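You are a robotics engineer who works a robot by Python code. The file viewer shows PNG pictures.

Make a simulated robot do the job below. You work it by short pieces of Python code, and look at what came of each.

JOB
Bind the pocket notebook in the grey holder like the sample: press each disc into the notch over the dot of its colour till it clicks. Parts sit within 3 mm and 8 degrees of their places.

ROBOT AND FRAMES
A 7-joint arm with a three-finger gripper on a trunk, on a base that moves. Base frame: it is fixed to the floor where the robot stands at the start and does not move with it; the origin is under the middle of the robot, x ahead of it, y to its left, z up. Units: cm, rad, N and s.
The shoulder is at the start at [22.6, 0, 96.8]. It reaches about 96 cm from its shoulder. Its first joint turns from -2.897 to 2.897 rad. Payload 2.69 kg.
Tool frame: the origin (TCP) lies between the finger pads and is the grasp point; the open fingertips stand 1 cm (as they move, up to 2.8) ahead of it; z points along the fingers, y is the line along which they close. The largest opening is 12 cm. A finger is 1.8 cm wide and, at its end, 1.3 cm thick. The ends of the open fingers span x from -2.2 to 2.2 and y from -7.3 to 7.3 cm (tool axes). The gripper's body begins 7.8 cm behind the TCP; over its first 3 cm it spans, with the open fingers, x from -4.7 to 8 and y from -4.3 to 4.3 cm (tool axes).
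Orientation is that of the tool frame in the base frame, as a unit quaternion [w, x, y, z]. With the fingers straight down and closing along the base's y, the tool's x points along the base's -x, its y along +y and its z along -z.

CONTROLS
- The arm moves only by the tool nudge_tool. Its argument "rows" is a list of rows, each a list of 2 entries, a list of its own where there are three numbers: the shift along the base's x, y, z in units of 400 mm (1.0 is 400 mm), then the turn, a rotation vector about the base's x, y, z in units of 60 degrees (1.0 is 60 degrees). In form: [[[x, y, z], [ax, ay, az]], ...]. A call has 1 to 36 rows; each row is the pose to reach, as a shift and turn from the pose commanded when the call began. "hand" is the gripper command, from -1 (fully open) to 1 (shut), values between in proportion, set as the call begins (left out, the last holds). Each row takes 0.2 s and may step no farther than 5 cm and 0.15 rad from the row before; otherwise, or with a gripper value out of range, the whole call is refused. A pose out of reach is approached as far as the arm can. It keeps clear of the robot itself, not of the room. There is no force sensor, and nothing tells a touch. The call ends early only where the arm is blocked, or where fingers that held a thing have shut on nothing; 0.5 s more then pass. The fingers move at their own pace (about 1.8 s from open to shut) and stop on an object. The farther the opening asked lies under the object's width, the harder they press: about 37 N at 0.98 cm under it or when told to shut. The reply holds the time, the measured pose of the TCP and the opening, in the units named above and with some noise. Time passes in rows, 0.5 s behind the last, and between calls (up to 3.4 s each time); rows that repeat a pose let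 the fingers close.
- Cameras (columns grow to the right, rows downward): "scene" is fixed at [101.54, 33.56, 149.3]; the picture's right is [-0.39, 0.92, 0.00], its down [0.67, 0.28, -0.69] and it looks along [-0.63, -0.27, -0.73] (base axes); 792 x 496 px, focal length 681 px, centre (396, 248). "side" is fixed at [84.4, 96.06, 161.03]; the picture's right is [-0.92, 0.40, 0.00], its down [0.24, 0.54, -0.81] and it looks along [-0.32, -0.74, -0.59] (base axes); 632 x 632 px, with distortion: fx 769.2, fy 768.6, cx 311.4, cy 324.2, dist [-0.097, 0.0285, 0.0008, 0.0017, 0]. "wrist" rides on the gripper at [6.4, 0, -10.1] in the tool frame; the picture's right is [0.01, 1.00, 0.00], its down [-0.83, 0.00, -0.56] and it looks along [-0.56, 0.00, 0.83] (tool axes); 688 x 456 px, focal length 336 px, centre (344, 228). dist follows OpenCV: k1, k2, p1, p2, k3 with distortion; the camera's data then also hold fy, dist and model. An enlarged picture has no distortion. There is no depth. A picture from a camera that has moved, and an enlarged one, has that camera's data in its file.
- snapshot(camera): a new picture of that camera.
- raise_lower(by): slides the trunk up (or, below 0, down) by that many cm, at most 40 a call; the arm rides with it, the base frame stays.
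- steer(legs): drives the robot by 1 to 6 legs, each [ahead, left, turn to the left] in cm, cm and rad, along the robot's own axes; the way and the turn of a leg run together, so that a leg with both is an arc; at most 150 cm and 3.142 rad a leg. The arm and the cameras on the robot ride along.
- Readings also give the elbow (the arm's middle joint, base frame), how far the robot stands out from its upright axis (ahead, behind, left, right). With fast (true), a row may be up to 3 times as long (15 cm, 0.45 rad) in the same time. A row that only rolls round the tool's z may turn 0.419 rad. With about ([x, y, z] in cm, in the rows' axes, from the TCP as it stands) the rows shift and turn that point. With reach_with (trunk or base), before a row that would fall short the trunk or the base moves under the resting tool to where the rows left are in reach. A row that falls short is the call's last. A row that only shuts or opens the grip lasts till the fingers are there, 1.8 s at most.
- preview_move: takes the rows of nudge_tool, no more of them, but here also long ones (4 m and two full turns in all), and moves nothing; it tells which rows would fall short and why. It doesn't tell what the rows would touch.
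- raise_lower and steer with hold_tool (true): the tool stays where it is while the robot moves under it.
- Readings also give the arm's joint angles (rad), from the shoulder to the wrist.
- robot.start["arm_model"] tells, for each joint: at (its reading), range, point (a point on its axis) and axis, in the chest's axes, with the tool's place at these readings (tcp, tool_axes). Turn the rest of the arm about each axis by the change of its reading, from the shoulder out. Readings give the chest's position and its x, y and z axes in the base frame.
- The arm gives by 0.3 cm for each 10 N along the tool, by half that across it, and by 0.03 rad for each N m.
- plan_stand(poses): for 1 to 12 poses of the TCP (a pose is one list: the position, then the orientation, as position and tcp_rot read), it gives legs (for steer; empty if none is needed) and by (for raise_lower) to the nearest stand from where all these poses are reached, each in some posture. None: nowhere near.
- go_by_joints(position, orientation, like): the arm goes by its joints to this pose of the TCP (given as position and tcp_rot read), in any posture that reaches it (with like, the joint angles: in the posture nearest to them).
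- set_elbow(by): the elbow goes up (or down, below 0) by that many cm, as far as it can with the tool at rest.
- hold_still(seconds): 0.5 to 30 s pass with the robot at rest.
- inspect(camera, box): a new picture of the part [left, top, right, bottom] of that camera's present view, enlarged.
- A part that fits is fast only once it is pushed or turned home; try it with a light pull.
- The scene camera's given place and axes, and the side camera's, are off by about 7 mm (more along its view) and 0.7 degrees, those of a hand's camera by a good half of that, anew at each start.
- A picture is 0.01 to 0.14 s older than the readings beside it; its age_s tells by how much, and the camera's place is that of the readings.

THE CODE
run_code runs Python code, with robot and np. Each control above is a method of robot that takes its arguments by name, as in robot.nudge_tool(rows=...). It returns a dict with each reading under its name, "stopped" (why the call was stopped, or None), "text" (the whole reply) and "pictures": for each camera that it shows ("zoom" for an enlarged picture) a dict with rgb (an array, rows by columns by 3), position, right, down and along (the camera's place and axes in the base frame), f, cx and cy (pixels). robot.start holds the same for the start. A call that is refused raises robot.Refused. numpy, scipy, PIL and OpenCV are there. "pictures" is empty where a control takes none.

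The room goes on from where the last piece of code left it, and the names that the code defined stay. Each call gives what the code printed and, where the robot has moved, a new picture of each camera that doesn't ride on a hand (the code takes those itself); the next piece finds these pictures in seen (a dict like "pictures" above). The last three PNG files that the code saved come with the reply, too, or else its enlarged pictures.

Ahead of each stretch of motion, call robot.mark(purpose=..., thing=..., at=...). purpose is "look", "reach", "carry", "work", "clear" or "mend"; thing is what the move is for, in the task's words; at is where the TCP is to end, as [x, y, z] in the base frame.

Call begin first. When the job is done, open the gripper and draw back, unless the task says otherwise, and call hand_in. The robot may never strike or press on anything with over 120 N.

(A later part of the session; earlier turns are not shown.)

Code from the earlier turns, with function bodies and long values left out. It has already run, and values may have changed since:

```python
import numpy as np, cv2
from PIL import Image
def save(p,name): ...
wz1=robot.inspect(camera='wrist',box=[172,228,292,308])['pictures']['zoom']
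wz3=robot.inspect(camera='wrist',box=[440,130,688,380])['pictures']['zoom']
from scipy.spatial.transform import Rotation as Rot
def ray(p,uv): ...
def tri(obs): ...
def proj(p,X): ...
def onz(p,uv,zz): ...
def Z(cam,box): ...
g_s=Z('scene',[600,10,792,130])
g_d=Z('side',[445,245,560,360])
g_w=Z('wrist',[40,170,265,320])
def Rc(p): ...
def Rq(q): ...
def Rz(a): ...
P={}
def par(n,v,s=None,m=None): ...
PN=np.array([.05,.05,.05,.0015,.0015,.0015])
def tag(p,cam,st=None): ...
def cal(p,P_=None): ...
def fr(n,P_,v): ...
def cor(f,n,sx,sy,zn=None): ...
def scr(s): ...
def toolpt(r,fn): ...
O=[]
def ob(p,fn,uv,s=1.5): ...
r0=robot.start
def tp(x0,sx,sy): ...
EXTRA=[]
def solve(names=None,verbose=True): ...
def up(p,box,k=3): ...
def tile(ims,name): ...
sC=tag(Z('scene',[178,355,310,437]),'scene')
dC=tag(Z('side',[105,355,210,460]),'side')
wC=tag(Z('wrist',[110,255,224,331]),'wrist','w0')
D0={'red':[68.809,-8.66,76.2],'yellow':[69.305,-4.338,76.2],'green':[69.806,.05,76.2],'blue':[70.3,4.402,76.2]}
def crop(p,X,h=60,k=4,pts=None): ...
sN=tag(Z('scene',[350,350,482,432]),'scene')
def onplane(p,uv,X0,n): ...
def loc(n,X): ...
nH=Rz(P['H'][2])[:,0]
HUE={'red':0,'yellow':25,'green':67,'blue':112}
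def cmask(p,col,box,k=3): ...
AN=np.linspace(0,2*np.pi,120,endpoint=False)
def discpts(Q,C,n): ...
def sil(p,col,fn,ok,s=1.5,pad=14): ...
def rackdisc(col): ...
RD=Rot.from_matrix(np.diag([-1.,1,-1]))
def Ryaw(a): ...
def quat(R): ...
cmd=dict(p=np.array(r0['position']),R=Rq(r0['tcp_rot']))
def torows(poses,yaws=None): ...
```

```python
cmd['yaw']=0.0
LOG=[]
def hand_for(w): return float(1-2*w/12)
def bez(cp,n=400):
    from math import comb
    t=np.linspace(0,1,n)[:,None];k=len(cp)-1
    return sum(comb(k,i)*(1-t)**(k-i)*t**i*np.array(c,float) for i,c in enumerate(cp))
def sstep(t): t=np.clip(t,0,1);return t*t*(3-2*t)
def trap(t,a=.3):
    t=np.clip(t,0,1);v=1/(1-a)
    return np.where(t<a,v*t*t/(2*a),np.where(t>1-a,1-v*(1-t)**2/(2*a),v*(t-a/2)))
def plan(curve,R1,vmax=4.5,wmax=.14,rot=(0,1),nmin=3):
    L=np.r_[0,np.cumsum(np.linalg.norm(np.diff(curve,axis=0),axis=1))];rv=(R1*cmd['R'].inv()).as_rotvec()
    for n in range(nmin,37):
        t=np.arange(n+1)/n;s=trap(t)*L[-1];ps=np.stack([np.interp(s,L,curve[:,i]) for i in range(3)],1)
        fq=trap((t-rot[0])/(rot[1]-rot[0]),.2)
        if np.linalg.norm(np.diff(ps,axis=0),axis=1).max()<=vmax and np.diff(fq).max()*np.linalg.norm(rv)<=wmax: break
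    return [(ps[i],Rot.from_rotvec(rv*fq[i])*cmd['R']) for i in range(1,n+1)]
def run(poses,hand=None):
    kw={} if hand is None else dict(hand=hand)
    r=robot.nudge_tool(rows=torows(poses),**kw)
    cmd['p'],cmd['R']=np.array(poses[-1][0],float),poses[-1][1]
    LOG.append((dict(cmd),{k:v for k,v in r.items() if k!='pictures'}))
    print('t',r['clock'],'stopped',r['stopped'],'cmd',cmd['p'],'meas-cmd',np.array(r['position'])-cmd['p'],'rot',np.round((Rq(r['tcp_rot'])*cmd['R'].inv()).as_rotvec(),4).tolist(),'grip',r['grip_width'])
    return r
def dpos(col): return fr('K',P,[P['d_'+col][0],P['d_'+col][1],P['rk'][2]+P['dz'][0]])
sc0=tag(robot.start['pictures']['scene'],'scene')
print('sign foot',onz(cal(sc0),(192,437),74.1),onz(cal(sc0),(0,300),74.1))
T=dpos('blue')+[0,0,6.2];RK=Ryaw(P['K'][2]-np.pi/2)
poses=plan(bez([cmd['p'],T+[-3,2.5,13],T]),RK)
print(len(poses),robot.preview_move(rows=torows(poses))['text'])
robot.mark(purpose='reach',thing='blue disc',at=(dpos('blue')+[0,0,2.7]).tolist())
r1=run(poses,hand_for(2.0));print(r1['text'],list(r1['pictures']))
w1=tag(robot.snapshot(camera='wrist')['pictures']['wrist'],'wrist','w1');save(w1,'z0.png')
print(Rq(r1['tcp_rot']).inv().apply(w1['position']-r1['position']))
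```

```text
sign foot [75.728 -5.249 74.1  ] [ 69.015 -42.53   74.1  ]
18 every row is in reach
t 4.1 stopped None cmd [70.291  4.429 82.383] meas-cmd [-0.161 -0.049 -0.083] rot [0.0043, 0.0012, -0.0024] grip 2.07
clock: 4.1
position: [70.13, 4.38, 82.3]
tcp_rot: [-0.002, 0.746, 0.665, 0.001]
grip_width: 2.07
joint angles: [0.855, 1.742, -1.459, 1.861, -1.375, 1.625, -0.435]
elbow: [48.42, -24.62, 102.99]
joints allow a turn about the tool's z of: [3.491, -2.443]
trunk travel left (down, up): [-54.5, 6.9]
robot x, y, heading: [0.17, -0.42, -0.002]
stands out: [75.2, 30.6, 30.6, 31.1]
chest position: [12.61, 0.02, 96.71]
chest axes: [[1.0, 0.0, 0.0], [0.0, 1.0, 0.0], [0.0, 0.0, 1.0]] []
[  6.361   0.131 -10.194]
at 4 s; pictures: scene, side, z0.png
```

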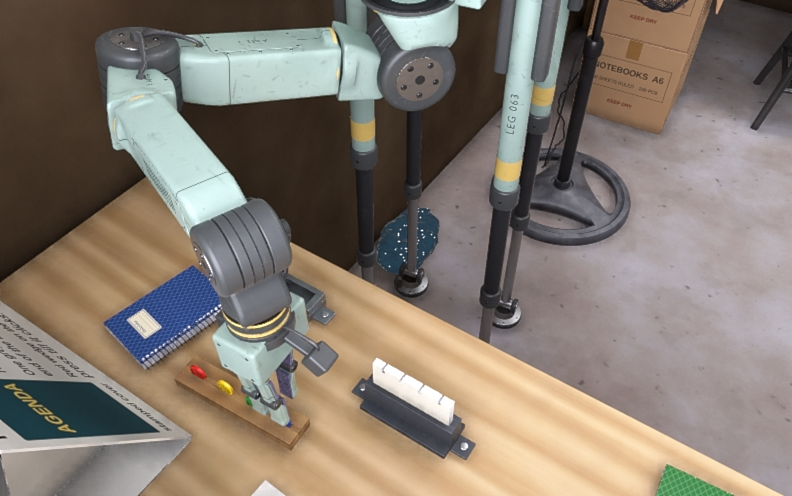

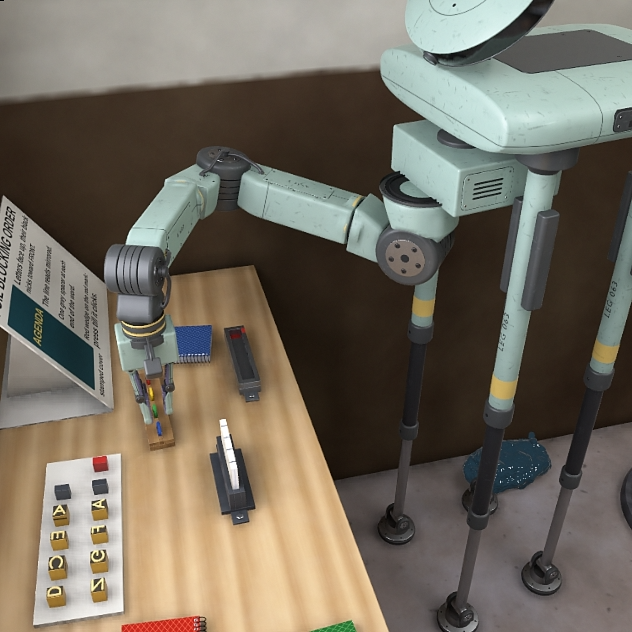

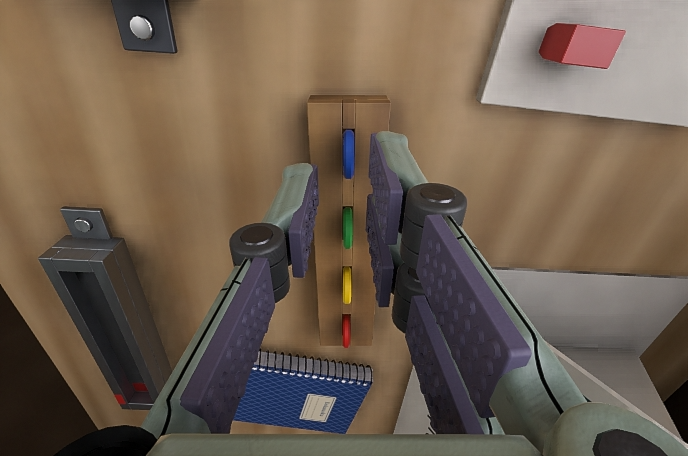

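```python
w1a=tag(Z('wrist',[246,85,446,218]),'wrist','w1');w1b=tag(Z('wrist',[226,195,466,354]),'wrist','w1');w1c=tag(Z('wrist',[90,0,204,76]),'wrist','w1')
s1=tag(Z('scene',[205,372,337,454]),'scene');d1=tag(Z('side',[105,355,210,460]),'side')
tile([w1a['rgb'],w1b['rgb']],'z0.png');tile([s1['rgb'],d1['rgb']],'z1.png');save(w1c,'z2.png')
print({k:v for k,v in w1.items() if k!='rgb'})
for w_,r_ in((wz1,r0),(w1,r1)): print(np.round(Rq(r_['tcp_rot']).as_matrix().T@Rc(w_),4).tolist())
```

```text
{'position': array([71.  , 10.64, 92.52]), 'right': array([ 0.994, -0.111,  0.001]), 'down': array([-0.093, -0.828,  0.554]), 'along': array([-0.061, -0.55 , -0.833]), 'f': 335.6, 'cx': 344.0, 'cy': 228.0, 'age_s': 0.094, 'cam': 'wrist', 'st': 'w1'}
[[0.0062, -0.8318, -0.555], [1.0, 0.0063, 0.0019], [0.0019, -0.555, 0.8318]]
[[0.0037, -0.8303, -0.5572], [1.0, 0.0016, 0.0042], [-0.0026, -0.5573, 0.8303]]
at 4 s; pictures: z0.png, z1.png, z2.png
```

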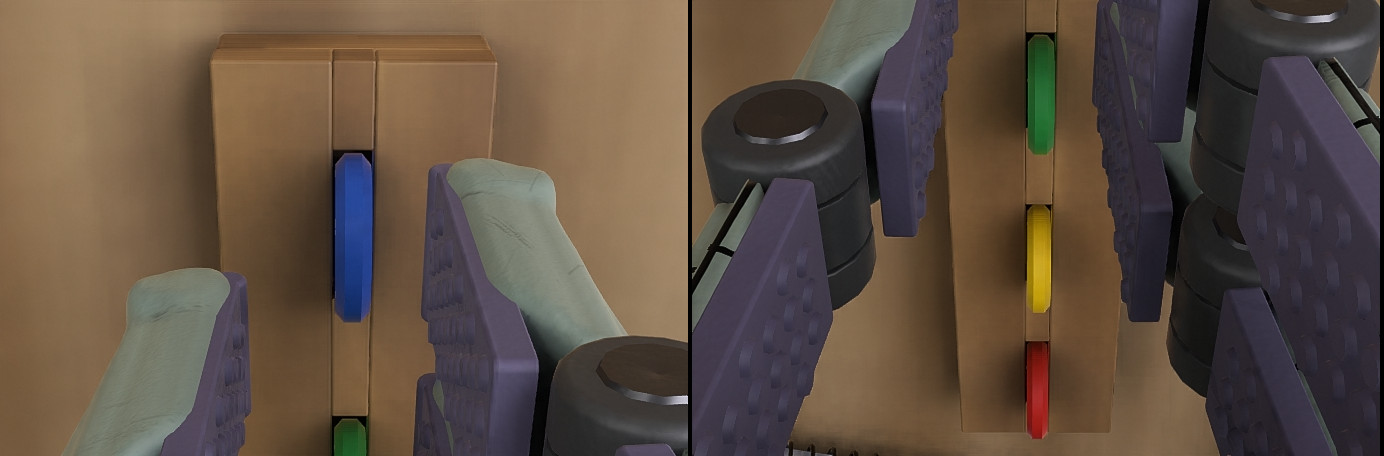

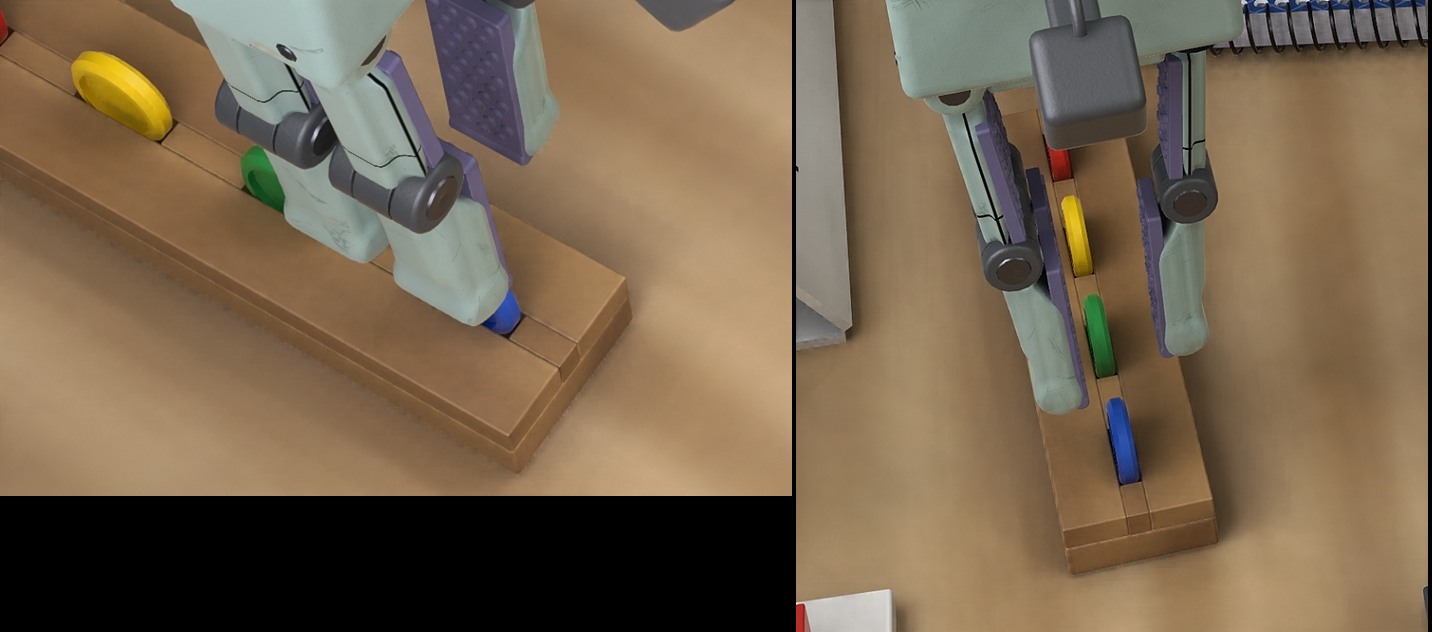

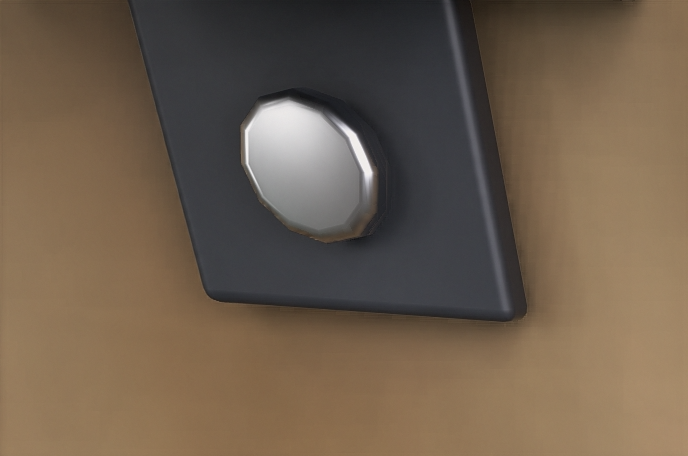

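```python
M0=np.array([[0.005,-0.831,-0.556],[1.0,0.004,0.003],[0.0,-0.556,0.831]]);U,_,Vt=np.linalg.svd(M0);M0=U@Vt
par('gm',[6.38,0,-10.11,0,0,0],np.array([.04,.04,.04,.003,.003,.003]))
ST={}
def tool(st,Q=None):
    Q=Q or P;p=ST[st][0]
    if 'R0' not in p:p['R0']=Rc(p)
    d=Q[st];Rg=p['R0']@cv2.Rodrigues(d[3:])[0];pg=p['position']+p['R0']@d[:3]
    R=Rg@(M0@cv2.Rodrigues(Q['gm'][3:])[0]).T
    return pg-R@Q['gm'][:3],R
def addstop(st,p,r):
    ST[st]=(p,r,dict(cmd))
    if st not in P: par(st,np.zeros(6),PN)
    Rm=Rq(r['tcp_rot']).as_matrix()
    def e(Q,C):
        t,R=tool(st,Q);return np.r_[(t-r['position'])/.08,cv2.Rodrigues(R@Rm.T)[0][:,0]/.002]
    EXTRA.append(e)
addstop('w0',wz1,r0);addstop('w1',w1,r1)
def tpt(st,fn):
    def f(Q): t,R=tool(st,Q);return t+R@np.array(fn(Q))
    return f
def tp(st,n,x0,sx,sy): return tpt(st,lambda Q:[x0+sx*Q['tip'][0],sy*Q[n][-2],Q[n][-1]])
del O[-10:]
for p,a_,uv,s_ in [(g_d,(0,-1,-1),(74,282),4),(g_d,(0,1,-1),(144,265),4),(g_s,(0,-1,-1),(95,317),3),(g_s,(-1.3,-1,1),(582,455),3),(g_w,(0,1,-1),(404,41),8),(g_w,(0,-1,-1),(443,174),8),(wz3,(1.3,1,1),(391,39),6),(wz3,(1.3,-1,1),(362,127),6),(wz3,(-1.3,1,1),(352,160),6),(wz3,(-1.3,-1,1),(329,231),6)]: ob(p,tp('w0','tip',*a_),uv,s_)
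par('tip1',[1.03,2.75],np.array([.1,.15]))
for p,a_,uv,s_ in [(w1a,(0,1,-1),(246,274),5),(w1a,(0,-1,-1),(250,415),5),(w1a,(1.3,1,1),(430,166),5),(w1a,(1.3,-1,1),(423,317),5),(w1a,(-1.3,1,1),(419,375),5),
   (s1,(0,1,-1),(524,165),2.5),(s1,(0,-1,-1),(450,124),2.5),(d1,(0,1,-1),(1165-796,358),2.5),(d1,(1.3,1,1),(1089-796,408),2.5)]: ob(p,tp('w1','tip1',*a_),uv,s_)
ob(w1a,cor('K','rk',-1,1),(211,61),2);ob(w1a,cor('K','rk',1,1),(496,62),2);ob(w1a,cor('K','rk',-1,1,'z0'),(222,35),2);ob(w1a,cor('K','rk',1,1,'z0'),(485,36),2)
ob(w1b,cor('K','rk',-1,-1),(961-692,432),1.5);ob(w1b,cor('K','rk',1,-1),(1111-692,433),1.5)
ob(w1c,cor('H','tab',-1,-1),(205,299),5);ob(w1c,cor('H','tab',1,-1),(514,320),5);ob(w1c,scr(-1),(304,164),5)
for col,p in (('blue',w1a),('green',w1b),('yellow',w1b),('red',w1b)): EXTRA.append(sil(p,col,rackdisc(col),lambda X:X[2]>P['rk'][2]+.15,s=3,pad=40))
s=solve()
t,R=tool('w1');print('tool',t,'cmd',cmd['p'],Rot.from_matrix(R@cmd['R'].as_matrix().T).as_rotvec())
print('disc in tool',R.T@(dpos('blue')-t),dpos('blue'))
print(np.round(s.fun[:2*len(O)].reshape(-1,2)[-28:],1).tolist())
```

```text
scene [-0.4739, 0.2915, -0.1215, -0.0026, -0.0118, -0.0063] +- [0.22  0.23  0.15  0.003 0.003 0.002]
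side [-0.0657, 0.3079, 0.0428, 0.0096, 0.003, 0.0035] +- [0.225 0.21  0.216 0.002 0.002 0.002]
wrist [-0.0386, -0.1103, 0.41, 0.0017, 0.0026, -0.0031] +- [0.05  0.063 0.09  0.002 0.002 0.002]
w0 [0.0389, -0.0026, -0.0298, -0.0008, 0.0007, 0.0006] +- [0.049 0.043 0.045 0.001 0.001 0.001]
H [63.0218, 17.869, -0.172] +- [0.053 0.05  0.002]
nb [0.4359, 5.2452, 82.0924] +- [0.014 0.016 0.101]
hb [1.1529, 6.0565, 78.0656] +- [0.016 0.018 0.104]
bp [2.476, 6.0713, 74.6596] +- [0.015 0.017 0.107]
tab [1.1689, 8.2648, 74.277] +- [0.015 0.019 0.107]
scr [7.2955, 74.5787] +- [0.022 0.109]
K [69.7534, -2.2411, -0.1108] +- [0.063 0.071 0.002]
rk [1.979, 8.9846, 75.5388] +- [0.011 0.027 0.111]
z0 [73.9842] +- [0.109]
tip [0.915, 6.026, 0.9613] +- [0.019 0.035 0.074]
disc [1.2002, 0.1214, 1.0186, 0.2682] +- [0.01  0.011 0.022 0.01 ]
dz [0.5156] +- [0.034]
d_red [0.0068, -6.5946] +- [0.015 0.032]
d_yellow [-0.0002, -2.2099] +- [0.012 0.028]
d_green [0.01, 2.2136] +- [0.011 0.027]
d_blue [0.0114, 6.6152] +- [0.011 0.029]
gm [6.3667, 0.0023, -10.1083, -0.0, 0.0003, 0.0] +- [0.034 0.035 0.035 0.002 0.002 0.002]
w1 [-0.0447, -0.0162, 0.021, 0.001, -0.0005, -0.0009] +- [0.049 0.043 0.044 0.001 0.001 0.001]
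tip1 [1.0549, 2.7874] +- [0.022 0.092]
rms 0.43264719196680707
tool [70.22   4.361 82.361] cmd [70.291  4.429 82.383] [ 0.004 -0.    -0.003]
disc in tool [-0.02   0.28   6.307] [70.496  4.332 76.054]
[[0.1, 0.2], [-0.7, 0.1], [-0.2, 0.0], [-0.7, 0.1], [-0.2, 0.2], [-0.1, 0.1], [-0.1, 0.0], [0.0, 0.1], [-0.1, 0.1], [0.0, -0.1], [-0.5, -0.2], [-0.2, -1.0], [0.3, -0.5], [0.0, -0.2], [0.2, -0.2], [0.2, 0.3], [-0.6, 0.1], [-1.1, -0.4], [-0.1, -1.0], [0.0, -0.6], [0.6, -0.5], [-0.8, -0.1], [0.0, -0.0], [0.8, -0.6], [-0.9, -1.1], [0.5, -0.7], [-0.7, -0.5], [0.7, 0.3]]
at 4 s; pictures: none, as the robot has not moved
```

```python
GZ=2.68
off=t-cmd['p'];eR=Rot.from_matrix(R)*cmd['R'].inv()
RK=eR.inv()*Ryaw(P['K'][2]-np.pi/2)
T=dpos('blue')+[0,0,GZ]-off
poses=plan(bez([cmd['p'],T+[0,0,2.5],T+[0,0,1.5],T]),RK,vmax=1.0)
r=run(poses)
w2o=tag(Z('wrist',[246,105,446,238]),'wrist','w2')
r2=run([(cmd['p'],cmd['R'])],1.0)
w2=tag(Z('wrist',[246,105,446,238]),'wrist','w2');s2=tag(Z('scene',[215,372,347,454]),'scene');d2=tag(Z('side',[105,355,210,460]),'side')
tile([w2o['rgb'],w2['rgb']],'z0.png');tile([s2['rgb'],d2['rgb']],'z1.png')
```

```text
t 5.6 stopped None cmd [70.567  4.401 78.756] meas-cmd [-0.087  0.049  0.124] rot [0.0051, -0.0016, -0.0002] grip 2.07
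t 6.5 stopped None cmd [70.567  4.401 78.756] meas-cmd [-0.087  0.049  0.124] rot [0.0051, -0.0016, -0.0002] grip 0.52
at 7 s; pictures: scene, side, z0.png, z1.png
```

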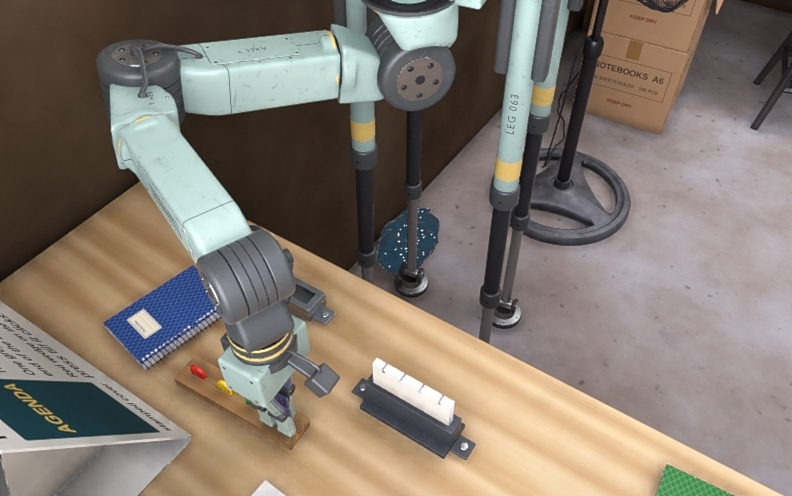

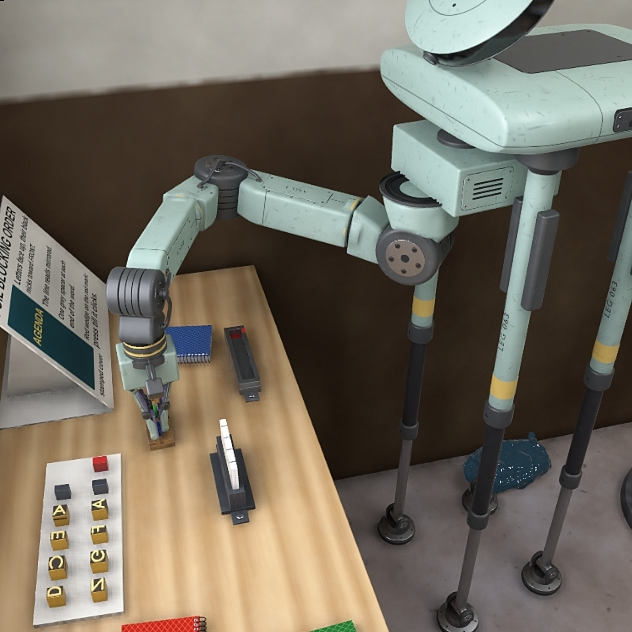

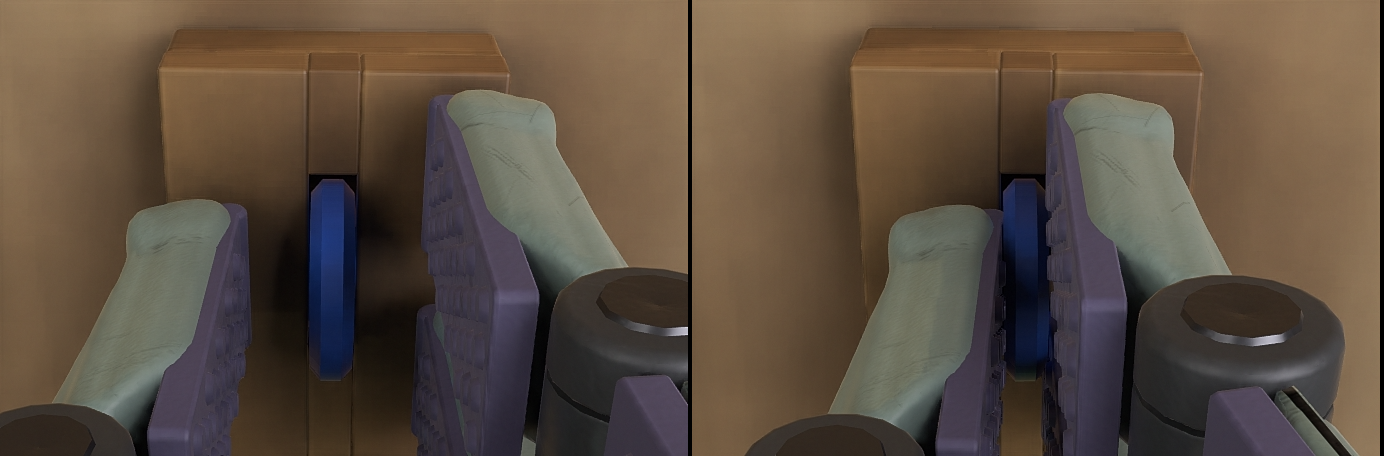

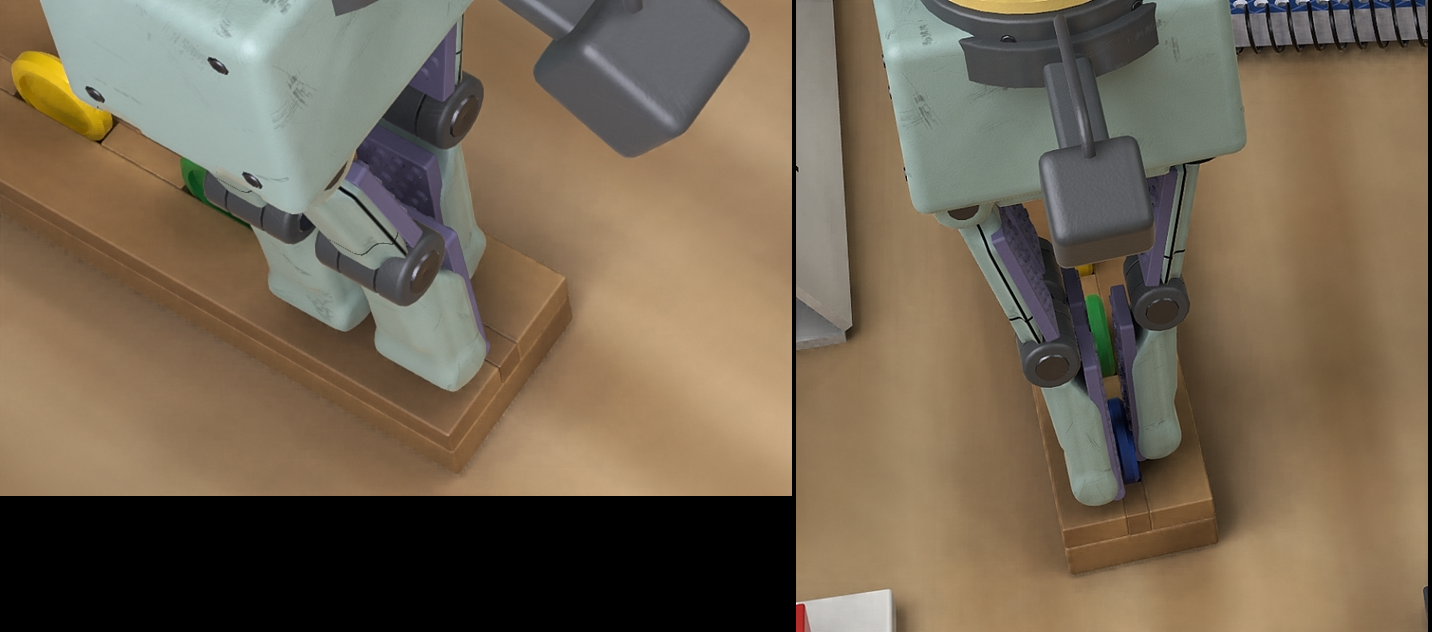

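```python
addstop('w2',w2,r2)
ob(w2o,cor('K','rk',-1,1),(159,67),2.5);ob(w2o,cor('K','rk',1,1),(510,71),2.5);ob(w2o,cor('K','rk',-1,1,'z0'),(176,29),2.5);ob(w2o,cor('K','rk',1,1,'z0'),(494,33),2.5)
EXTRA.append(sil(w2o,'blue',rackdisc('blue'),lambda X:X[2]>P['rk'][2]+.15,s=3,pad=40))
s=solve(verbose=False)
t,R=tool('w2');print('tool-cmd',t-cmd['p'],Rot.from_matrix(R@cmd['R'].as_matrix().T).as_rotvec());g=R.T@(dpos('blue')-t);print('disc in tool',g,P['tip1'],P['H'],P['nb'])
NY={'blue':-3.75,'yellow':-1.25,'red':1.25,'green':3.75}
par('pitch',[2.5],.1)
def notch(col,Q=None): Q=Q or P;return fr('H',Q,[0,NY[col]/2.5*Q['pitch'][0],Q['nb'][2]])
def line(a,b,n=50): return np.linspace(a,b,n)
def carrycurve(A,T,lift=1.2):
    A1=A+[0,0,lift]
    return np.vstack([line(A,A1)[:-1],bez([A1,[A[0],A[1],T[2]+1],T+[0,0,3.5],T])])
def clearance(poses,low=3.9):
    out=[]
    for p,R in poses:
        pts=loc('H',p+R.apply([[x,y,2.85] for x in(-2.3,0,2.3) for y in(-2.4,0,2.4)]+[[0,0,low]]))
        d=np.maximum(np.abs(pts[:,:2])-P['nb'][:2],0);dz=np.maximum(pts[:,2]-P['nb'][2],0)
        out.append(np.sqrt((d**2).sum(1)+dz**2).min())
    return np.array(out)
eR=Rot.from_rotvec([.004,0,-.002]);RH=eR.inv()*Ryaw(P['H'][2])
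T=notch('blue')+[0,0,2.4+g[2]]-(t-cmd['p'])
poses=plan(carrycurve(cmd['p'],T),RH,vmax=3,wmax=.145,rot=(.2,.95))
print(len(poses),clearance(poses));print(np.array([np.r_[p-cmd['p'],(R_*cmd['R'].inv()).magnitude()] for p,R_ in poses])[:6])
```

```text
tool-cmd [-0.035 -0.008  0.114] [ 0.005 -0.001  0.001]
disc in tool [-0.04  -0.007  2.829] [1.054 2.787] [63.038 17.888 -0.171] [ 0.436  5.246 82.083]
18 [8.178 8.178 8.178 8.103 7.807 7.208 6.418 5.617 4.974 4.532 4.001 3.738 3.261 2.75  2.283 1.764 1.357 1.215]
[[ 0.     0.     0.142  0.   ]
 [ 0.     0.     0.569  0.   ]
 [-0.     0.     1.279  0.   ]
 [-0.047  0.057  2.271  0.004]
 [-0.231  0.278  3.516  0.051]
 [-0.622  0.75   4.896  0.149]]
at 7 s; pictures: none, as the robot has not moved
```

```python
robot.mark(purpose='carry',thing='blue disc',at=T.tolist())
r3=run(poses)
def Zat(cam,X,half,st=None,base=None):
    base=base or tag(robot.snapshot(camera=cam)['pictures'][cam],cam,st)
    u,v=proj(cal(base),X);H,W=base['rgb'].shape[:2];hv=half*H/W
    return tag(Z(cam,[max(0,u-half),max(0,v-hv),min(W,u+half),min(H,v+hv)]),cam,st)
w3=tag(robot.snapshot(camera='wrist')['pictures']['wrist'],'wrist','w3');addstop('w3',w3,r3)
w3a=Zat('wrist',notch('blue')+[0,0,1.2],57,'w3');w3b=Zat('wrist',fr('H',P,[-.5,0,80]),160,'w3')
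s3=tag(Z('scene',[335,330,467,412]),'scene');d3=tag(Z('side',[175,375,280,480]),'side')
tile([w3['rgb'],w3a['rgb']],'z0.png');tile([s3['rgb'],d3['rgb']],'z1.png');save(w3b,'z2.png')
```

```text
t 10.6 stopped None cmd [62.434 14.201 87.198] meas-cmd [-0.074 -0.181 -0.058] rot [-0.0018, 0.0025, -0.001] grip 0.52
at 11 s; pictures: scene, side, z0.png, z1.png, z2.png
```

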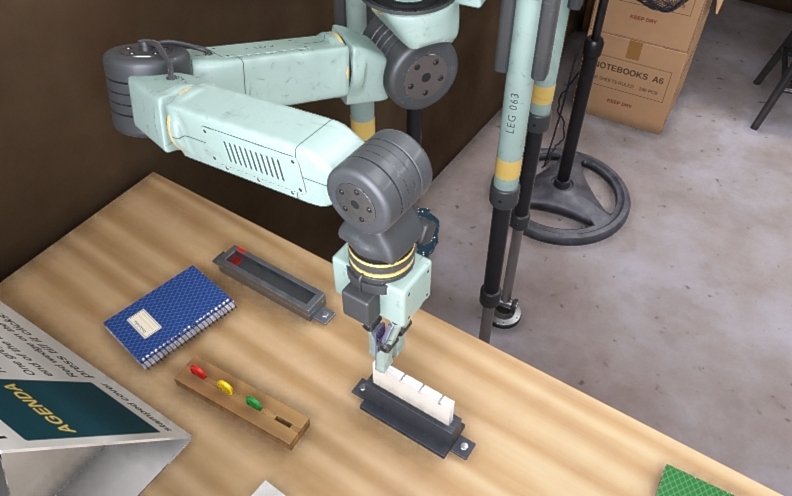

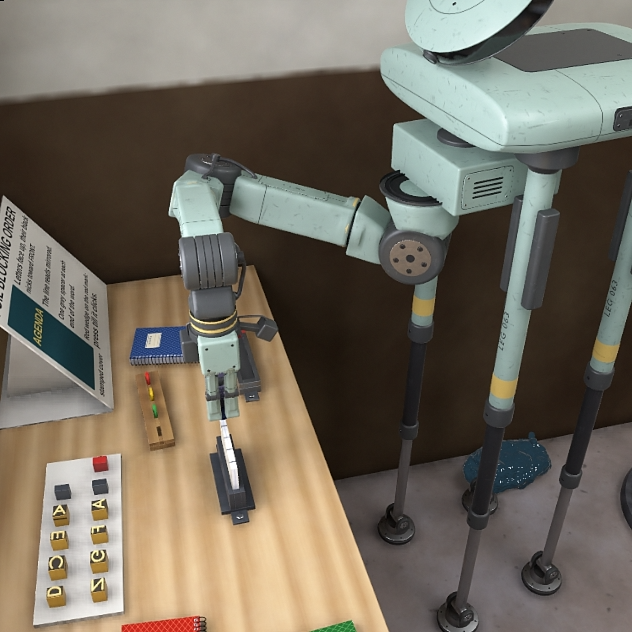

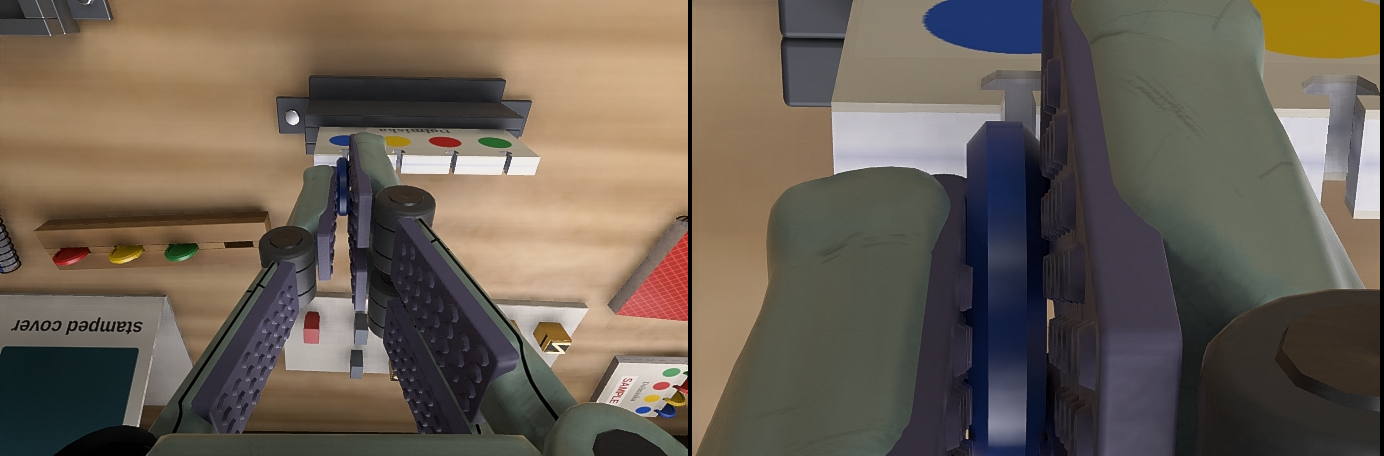

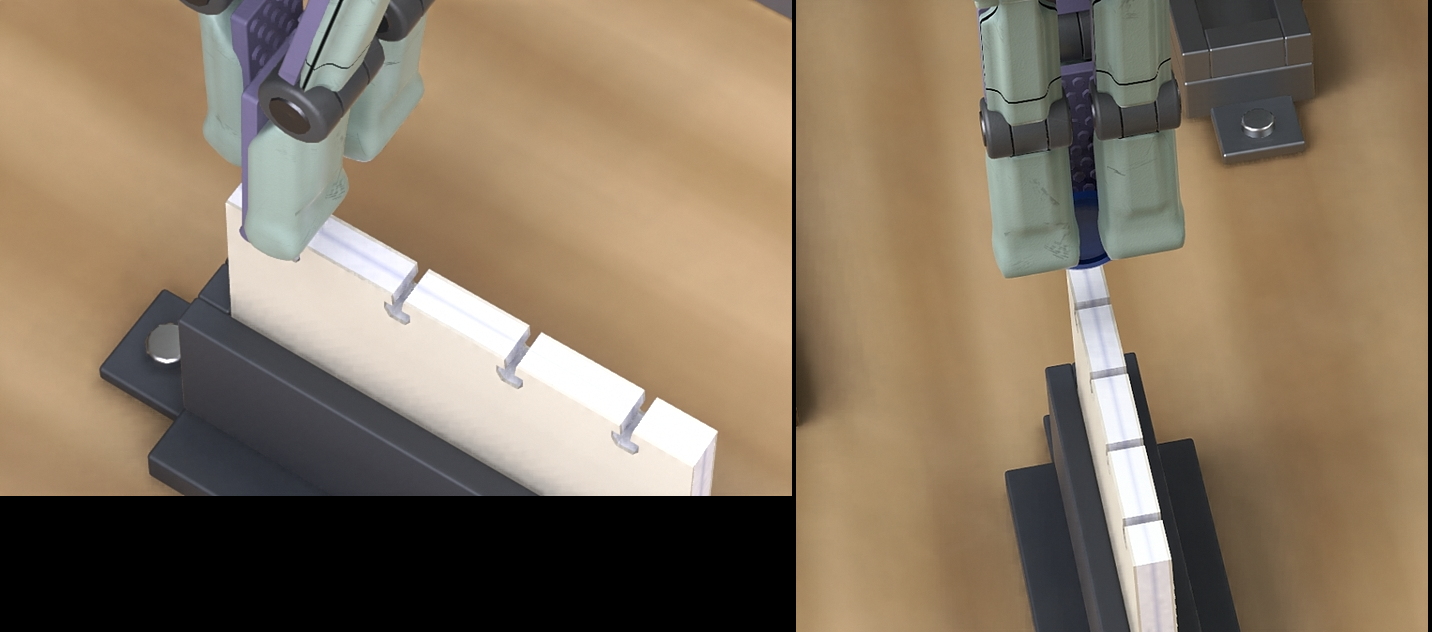

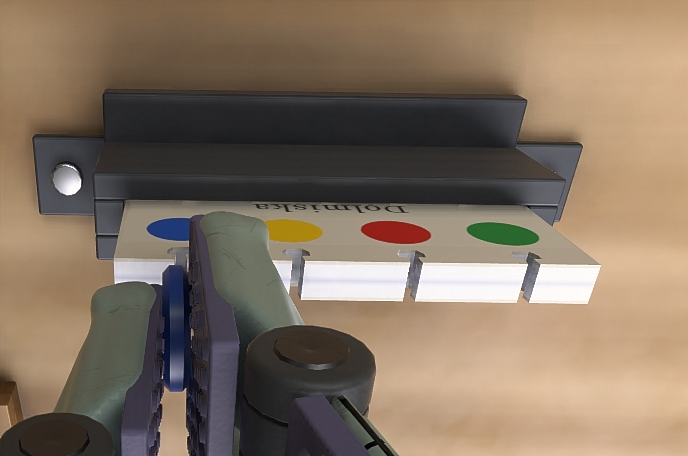

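```python
par('mouth',[.135],.03)
def mo(col,sx,sy): return lambda Q:fr('H',Q,[sx*Q['nb'][0],NY[col]/2.5*Q['pitch'][0]+sy*Q['mouth'][0],Q['nb'][2]])
ob(w3a,cor('H','nb',-1,-1),(140,103),2);ob(w3a,mo('blue',-1,-1),(309,106),2);ob(w3a,mo('blue',-1,1),(344,107),2);ob(w3a,mo('yellow',-1,-1),(637,109),2);ob(w3a,mo('yellow',-1,1),(671,110),2);ob(w3a,mo('yellow',1,1),(661,217),2)
for n,sx,sy,u,v in [('nb',-1,-1,114,259),('nb',-1,1,601,265),('nb',1,1,589,304),('hb',-1,-1,94,173),('hb',1,-1,96,260),('hb',-1,1,565,179),('bp',-1,-1,104,94),('bp',-1,1,527,99),('tab',-1,-1,33,136),('tab',1,-1,39,214),('tab',-1,1,583,144)]: ob(w3b,cor('H',n,sx,sy),(u,v),1.2)
ob(w3b,scr(-1),(66,180))
for n,sx,sy,u,v in [('red',-1,-1,409,263),('red',-1,1,421,263),('red',1,-1,403,301),('red',1,1,415,302),('green',-1,-1,527,264),('green',-1,1,539,265),('green',1,-1,517,303),('green',1,1,529,303)]: ob(w3b,mo(n,sx,sy),(u,v),1.2)
w3c=Zat('wrist',dpos('yellow'),75,'w3')
for col in ('red','yellow','green'): EXTRA.append(sil(w3c,col,rackdisc(col),lambda X:X[2]>P['rk'][2]+.15,s=3,pad=30))
w3d=tag(Z('wrist',[287,142,401,218]),'wrist','w3')
s=solve()
t,R=tool('w2');g=R.T@(dpos('blue')-t);print('g',g)
def held(st,g_,Q=None):
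    Q=Q or P;t,R=tool(st,Q);return discpts(Q,t+R@g_,R[:,1])
t,R=tool('w3');print('tool-cmd',t-cmd['p'],'rot err',Rot.from_matrix(R@Ryaw(P['H'][2]).as_matrix().T).as_rotvec())
print('disc rel notch',loc('H',t+R@g)-loc('H',notch('blue')))
def over(p,pts,k=2):
    im=cv2.resize(p['rgb'],None,fx=k,fy=k,interpolation=cv2.INTER_CUBIC)
    for q in proj(cal(p),np.array(pts)): cv2.circle(im,tuple(np.round((q*k-.5)*16).astype(int).tolist()),20,(255,0,255),-1,cv2.LINE_AA,4)
    return im
def mouths(): return np.array([mo(c_,sx,sy)(P) for c_ in NY for sx in(-1,1) for sy in(-1,1)]+[cor('H','nb',sx,sy)(P) for sx in(-1,1) for sy in(-1,1)])
tile([over(w3d,np.vstack([held('w3',g)[::2],mouths()]))],'z0.png')
tile([crop(d3,t+R@g,80,5,np.vstack([held('w3',g)[::3],mouths()]))],'z1.png')
```

```text
scene [-0.481, 0.2682, -0.1285, -0.0031, -0.0119, -0.0064] +- [0.211 0.224 0.135 0.003 0.003 0.001]
side [-0.0737, 0.2669, 0.0142, 0.0092, 0.0029, 0.0034] +- [0.218 0.203 0.203 0.002 0.002 0.002]
wrist [-0.0607, -0.0971, 0.4312, 0.0016, 0.0034, -0.0031] +- [0.039 0.058 0.083 0.001 0.001 0.002]
w0 [0.0362, -0.0065, -0.0345, -0.0006, 0.0002, 0.0006] +- [0.047 0.041 0.044 0.001 0.001 0.001]
H [63.0385, 17.8596, -0.1719] +- [0.036 0.035 0.002]
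nb [0.4451, 5.245, 82.0835] +- [0.006 0.012 0.093]
hb [1.1589, 6.0556, 78.0471] +- [0.012 0.015 0.097]
bp [2.4744, 6.0652, 74.636] +- [0.013 0.015 0.1  ]
tab [1.1746, 8.2658, 74.2491] +- [0.012 0.017 0.099]
scr [7.2981, 74.5593] +- [0.02  0.102]
K [69.7769, -2.254, -0.1107] +- [0.042 0.05  0.002]
rk [1.9807, 8.9848, 75.5194] +- [0.009 0.025 0.102]
z0 [73.9594] +- [0.101]
tip [0.9146, 6.0237, 0.9652] +- [0.019 0.034 0.073]
disc [1.1998, 0.1244, 1.0156, 0.2688] +- [0.009 0.009 0.02  0.009]
dz [0.5093] +- [0.033]
d_red [0.0053, -6.6013] +- [0.015 0.031]
d_yellow [-0.0014, -2.2127] +- [0.012 0.027]
d_green [0.0054, 2.2068] +- [0.01  0.026]
d_blue [0.0077, 6.6145] +- [0.009 0.027]
gm [6.3748, 0.0132, -10.1102, 0.0001, 0.0004, -0.0007] +- [0.03  0.03  0.031 0.001 0.001 0.001]
w1 [-0.0172, -0.0285, 0.0183, 0.0012, -0.0003, -0.0009] +- [0.037 0.034 0.034 0.001 0.001 0.001]
tip1 [1.0497, 2.7754] +- [0.022 0.091]
w2 [-0.076, 0.0316, -0.0144, -0.0002, -0.0007, 0.0004] +- [0.038 0.034 0.039 0.001 0.001 0.001]
pitch [2.5346] +- [0.008]
w3 [0.022, -0.0058, 0.0321, -0.0002, 0.001, -0.0002] +- [0.037 0.035 0.034 0.001 0.001 0.001]
mouth [0.1333] +- [0.006]
rms 0.45065641965791464
g [-0.057 -0.007  2.844]
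tool-cmd [-0.061 -0.137 -0.037] rot err [-0.006  0.002  0.003]
disc rel notch [ 0.047 -0.075  2.233]
at 11 s; pictures: z0.png, z1.png
```

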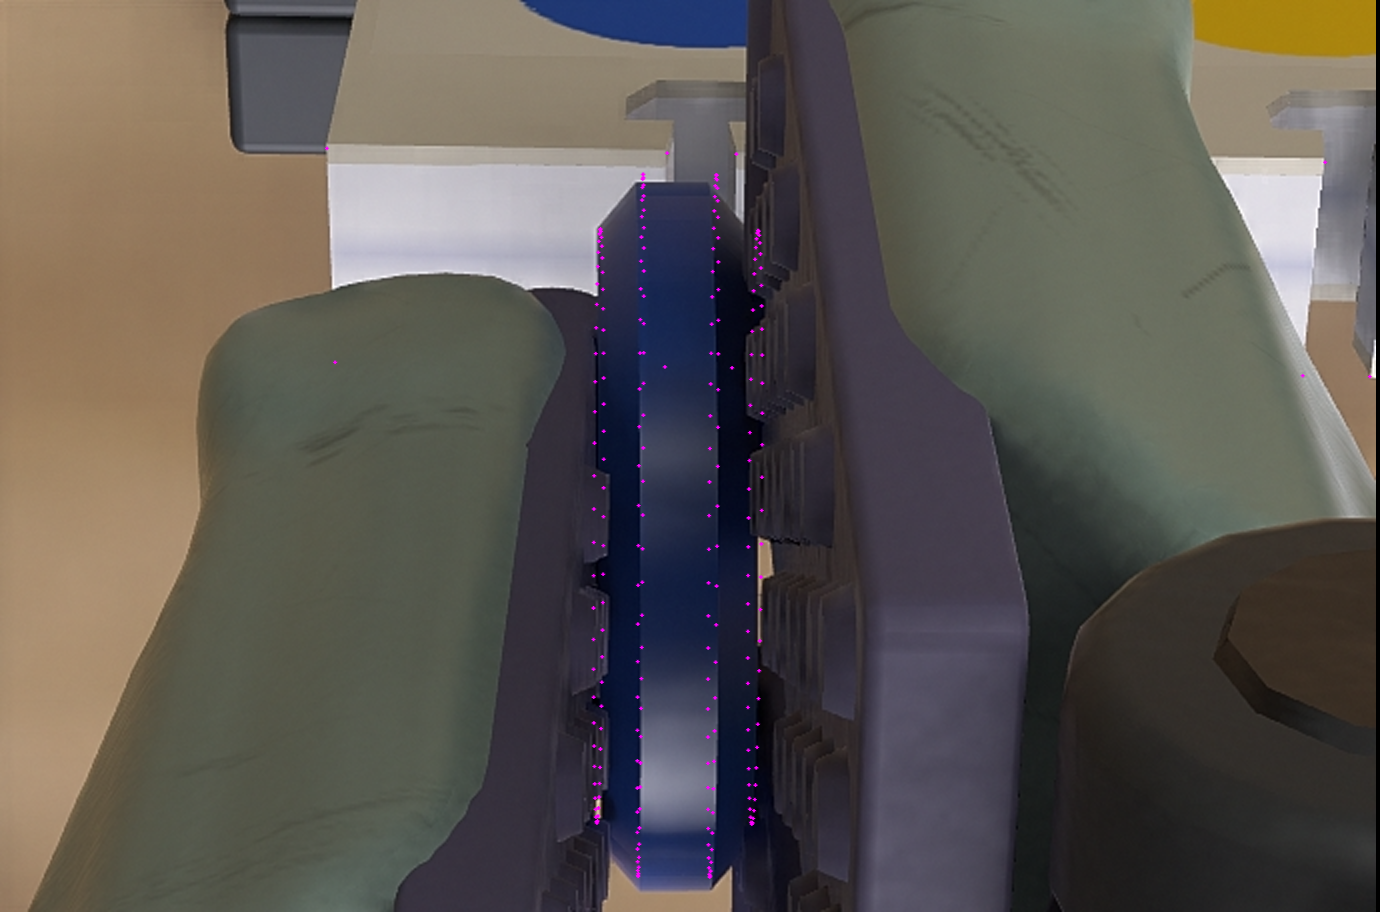

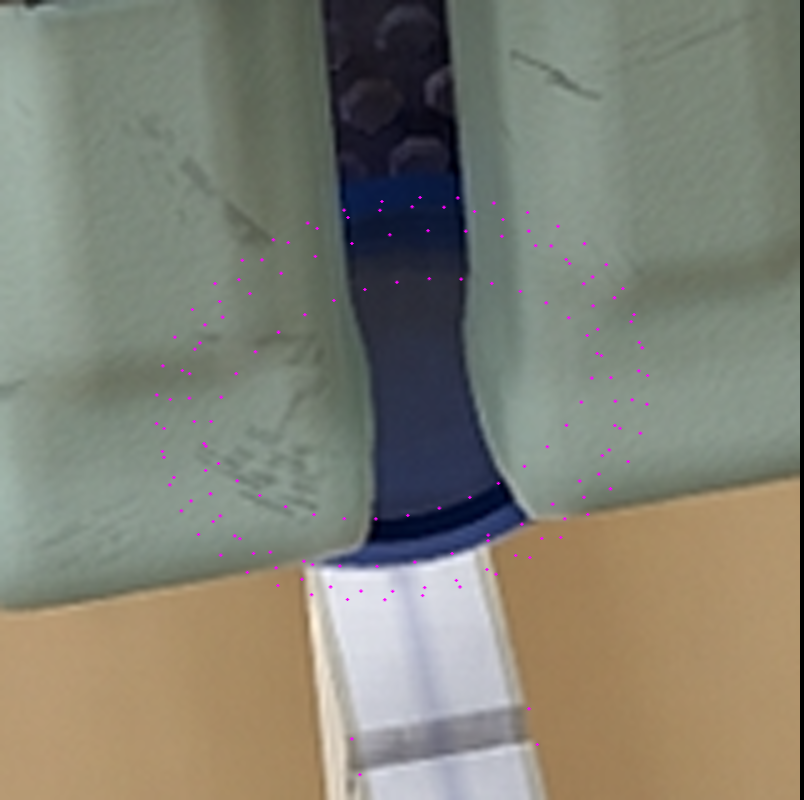

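```python
def heldobs(p,st,gn,dirs,s=1.5):
    N=np.array([d[0] for d in dirs],float).T;h=np.array([d[1] for d in dirs],float)
    def e(Q,C): return ((proj(C(p),held(st,Q[gn],Q))@N).max(0)-h)/s
    EXTRA.append(e)
def heldu(p,st,gn,u,s=1.5):
    def e(Q,C):
        t,R=tool(st,Q);return (proj(C(p),t+R@Q[gn])[:1]-u)/s
    EXTRA.append(e)
u0=np.round(proj(cal(d3),t+R@g))-80
par('g_blue',g,.1)
heldobs(w3d,'w3','g_blue',[((0,-1),-91.2),((0,1),445)]);heldu(w3d,'w3','g_blue',337)
heldobs(d3,'w3','g_blue',[((0,-1),-(u0[1]+35)),((0,1),u0[1]+113.8)],1)
for sx,sy,u,v in [(1,-1,347,731),(1,1,355,768),(-1,-1,525,704),(-1,1,531,741)]: ob(d3,mo('blue',sx,sy),u0+np.array([u,v])/5-.5,1)
s=solve(verbose=False)
def rel(st,col):
    t,R=tool(st);return loc('H',t+R@P['g_'+col])-loc('H',notch(col))
t,R=tool('w3');print(P['g_blue'],rel('w3','blue'),P['nb'],P['tip1'])
RH2=Rot.from_rotvec([.004,-.002,-.002])*cmd['R']
dR=RH2*cmd['R'].inv();gw=R@P['g_blue']
T=cmd['p']+(notch('blue')+[0,0,1.3])-(t+dR.apply(gw))
robot.mark(purpose='carry',thing='blue disc',at=T.tolist())
r4=run(plan(bez([cmd['p'],T+[0,0,.6],T]),RH2,vmax=.6))
w4=tag(Z('wrist',[287,142,401,218]),'wrist','w4');addstop('w4',w4,r4);w4b=tag(Z('wrist',[300,110,580,296]),'wrist','w4')
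tile([over(w4,np.vstack([held('w4',P['g_blue'])[::2],mouths()]))],'z0.png');tile([over(w4b,mouths())],'z1.png')
print(rel('w4','blue'))
```

```text
[-0.038 -0.019  2.758] [ 0.02  -0.082  2.367] [ 0.445  5.246 82.045] [1.048 2.808]
t 11.7 stopped None cmd [62.423 14.275 86.131] meas-cmd [-0.143  0.035  0.039] rot [-0.0045, -0.0036, 0.001] grip 0.52
[0.011 0.08  1.478]
at 12 s; pictures: scene, side, z0.png, z1.png
```

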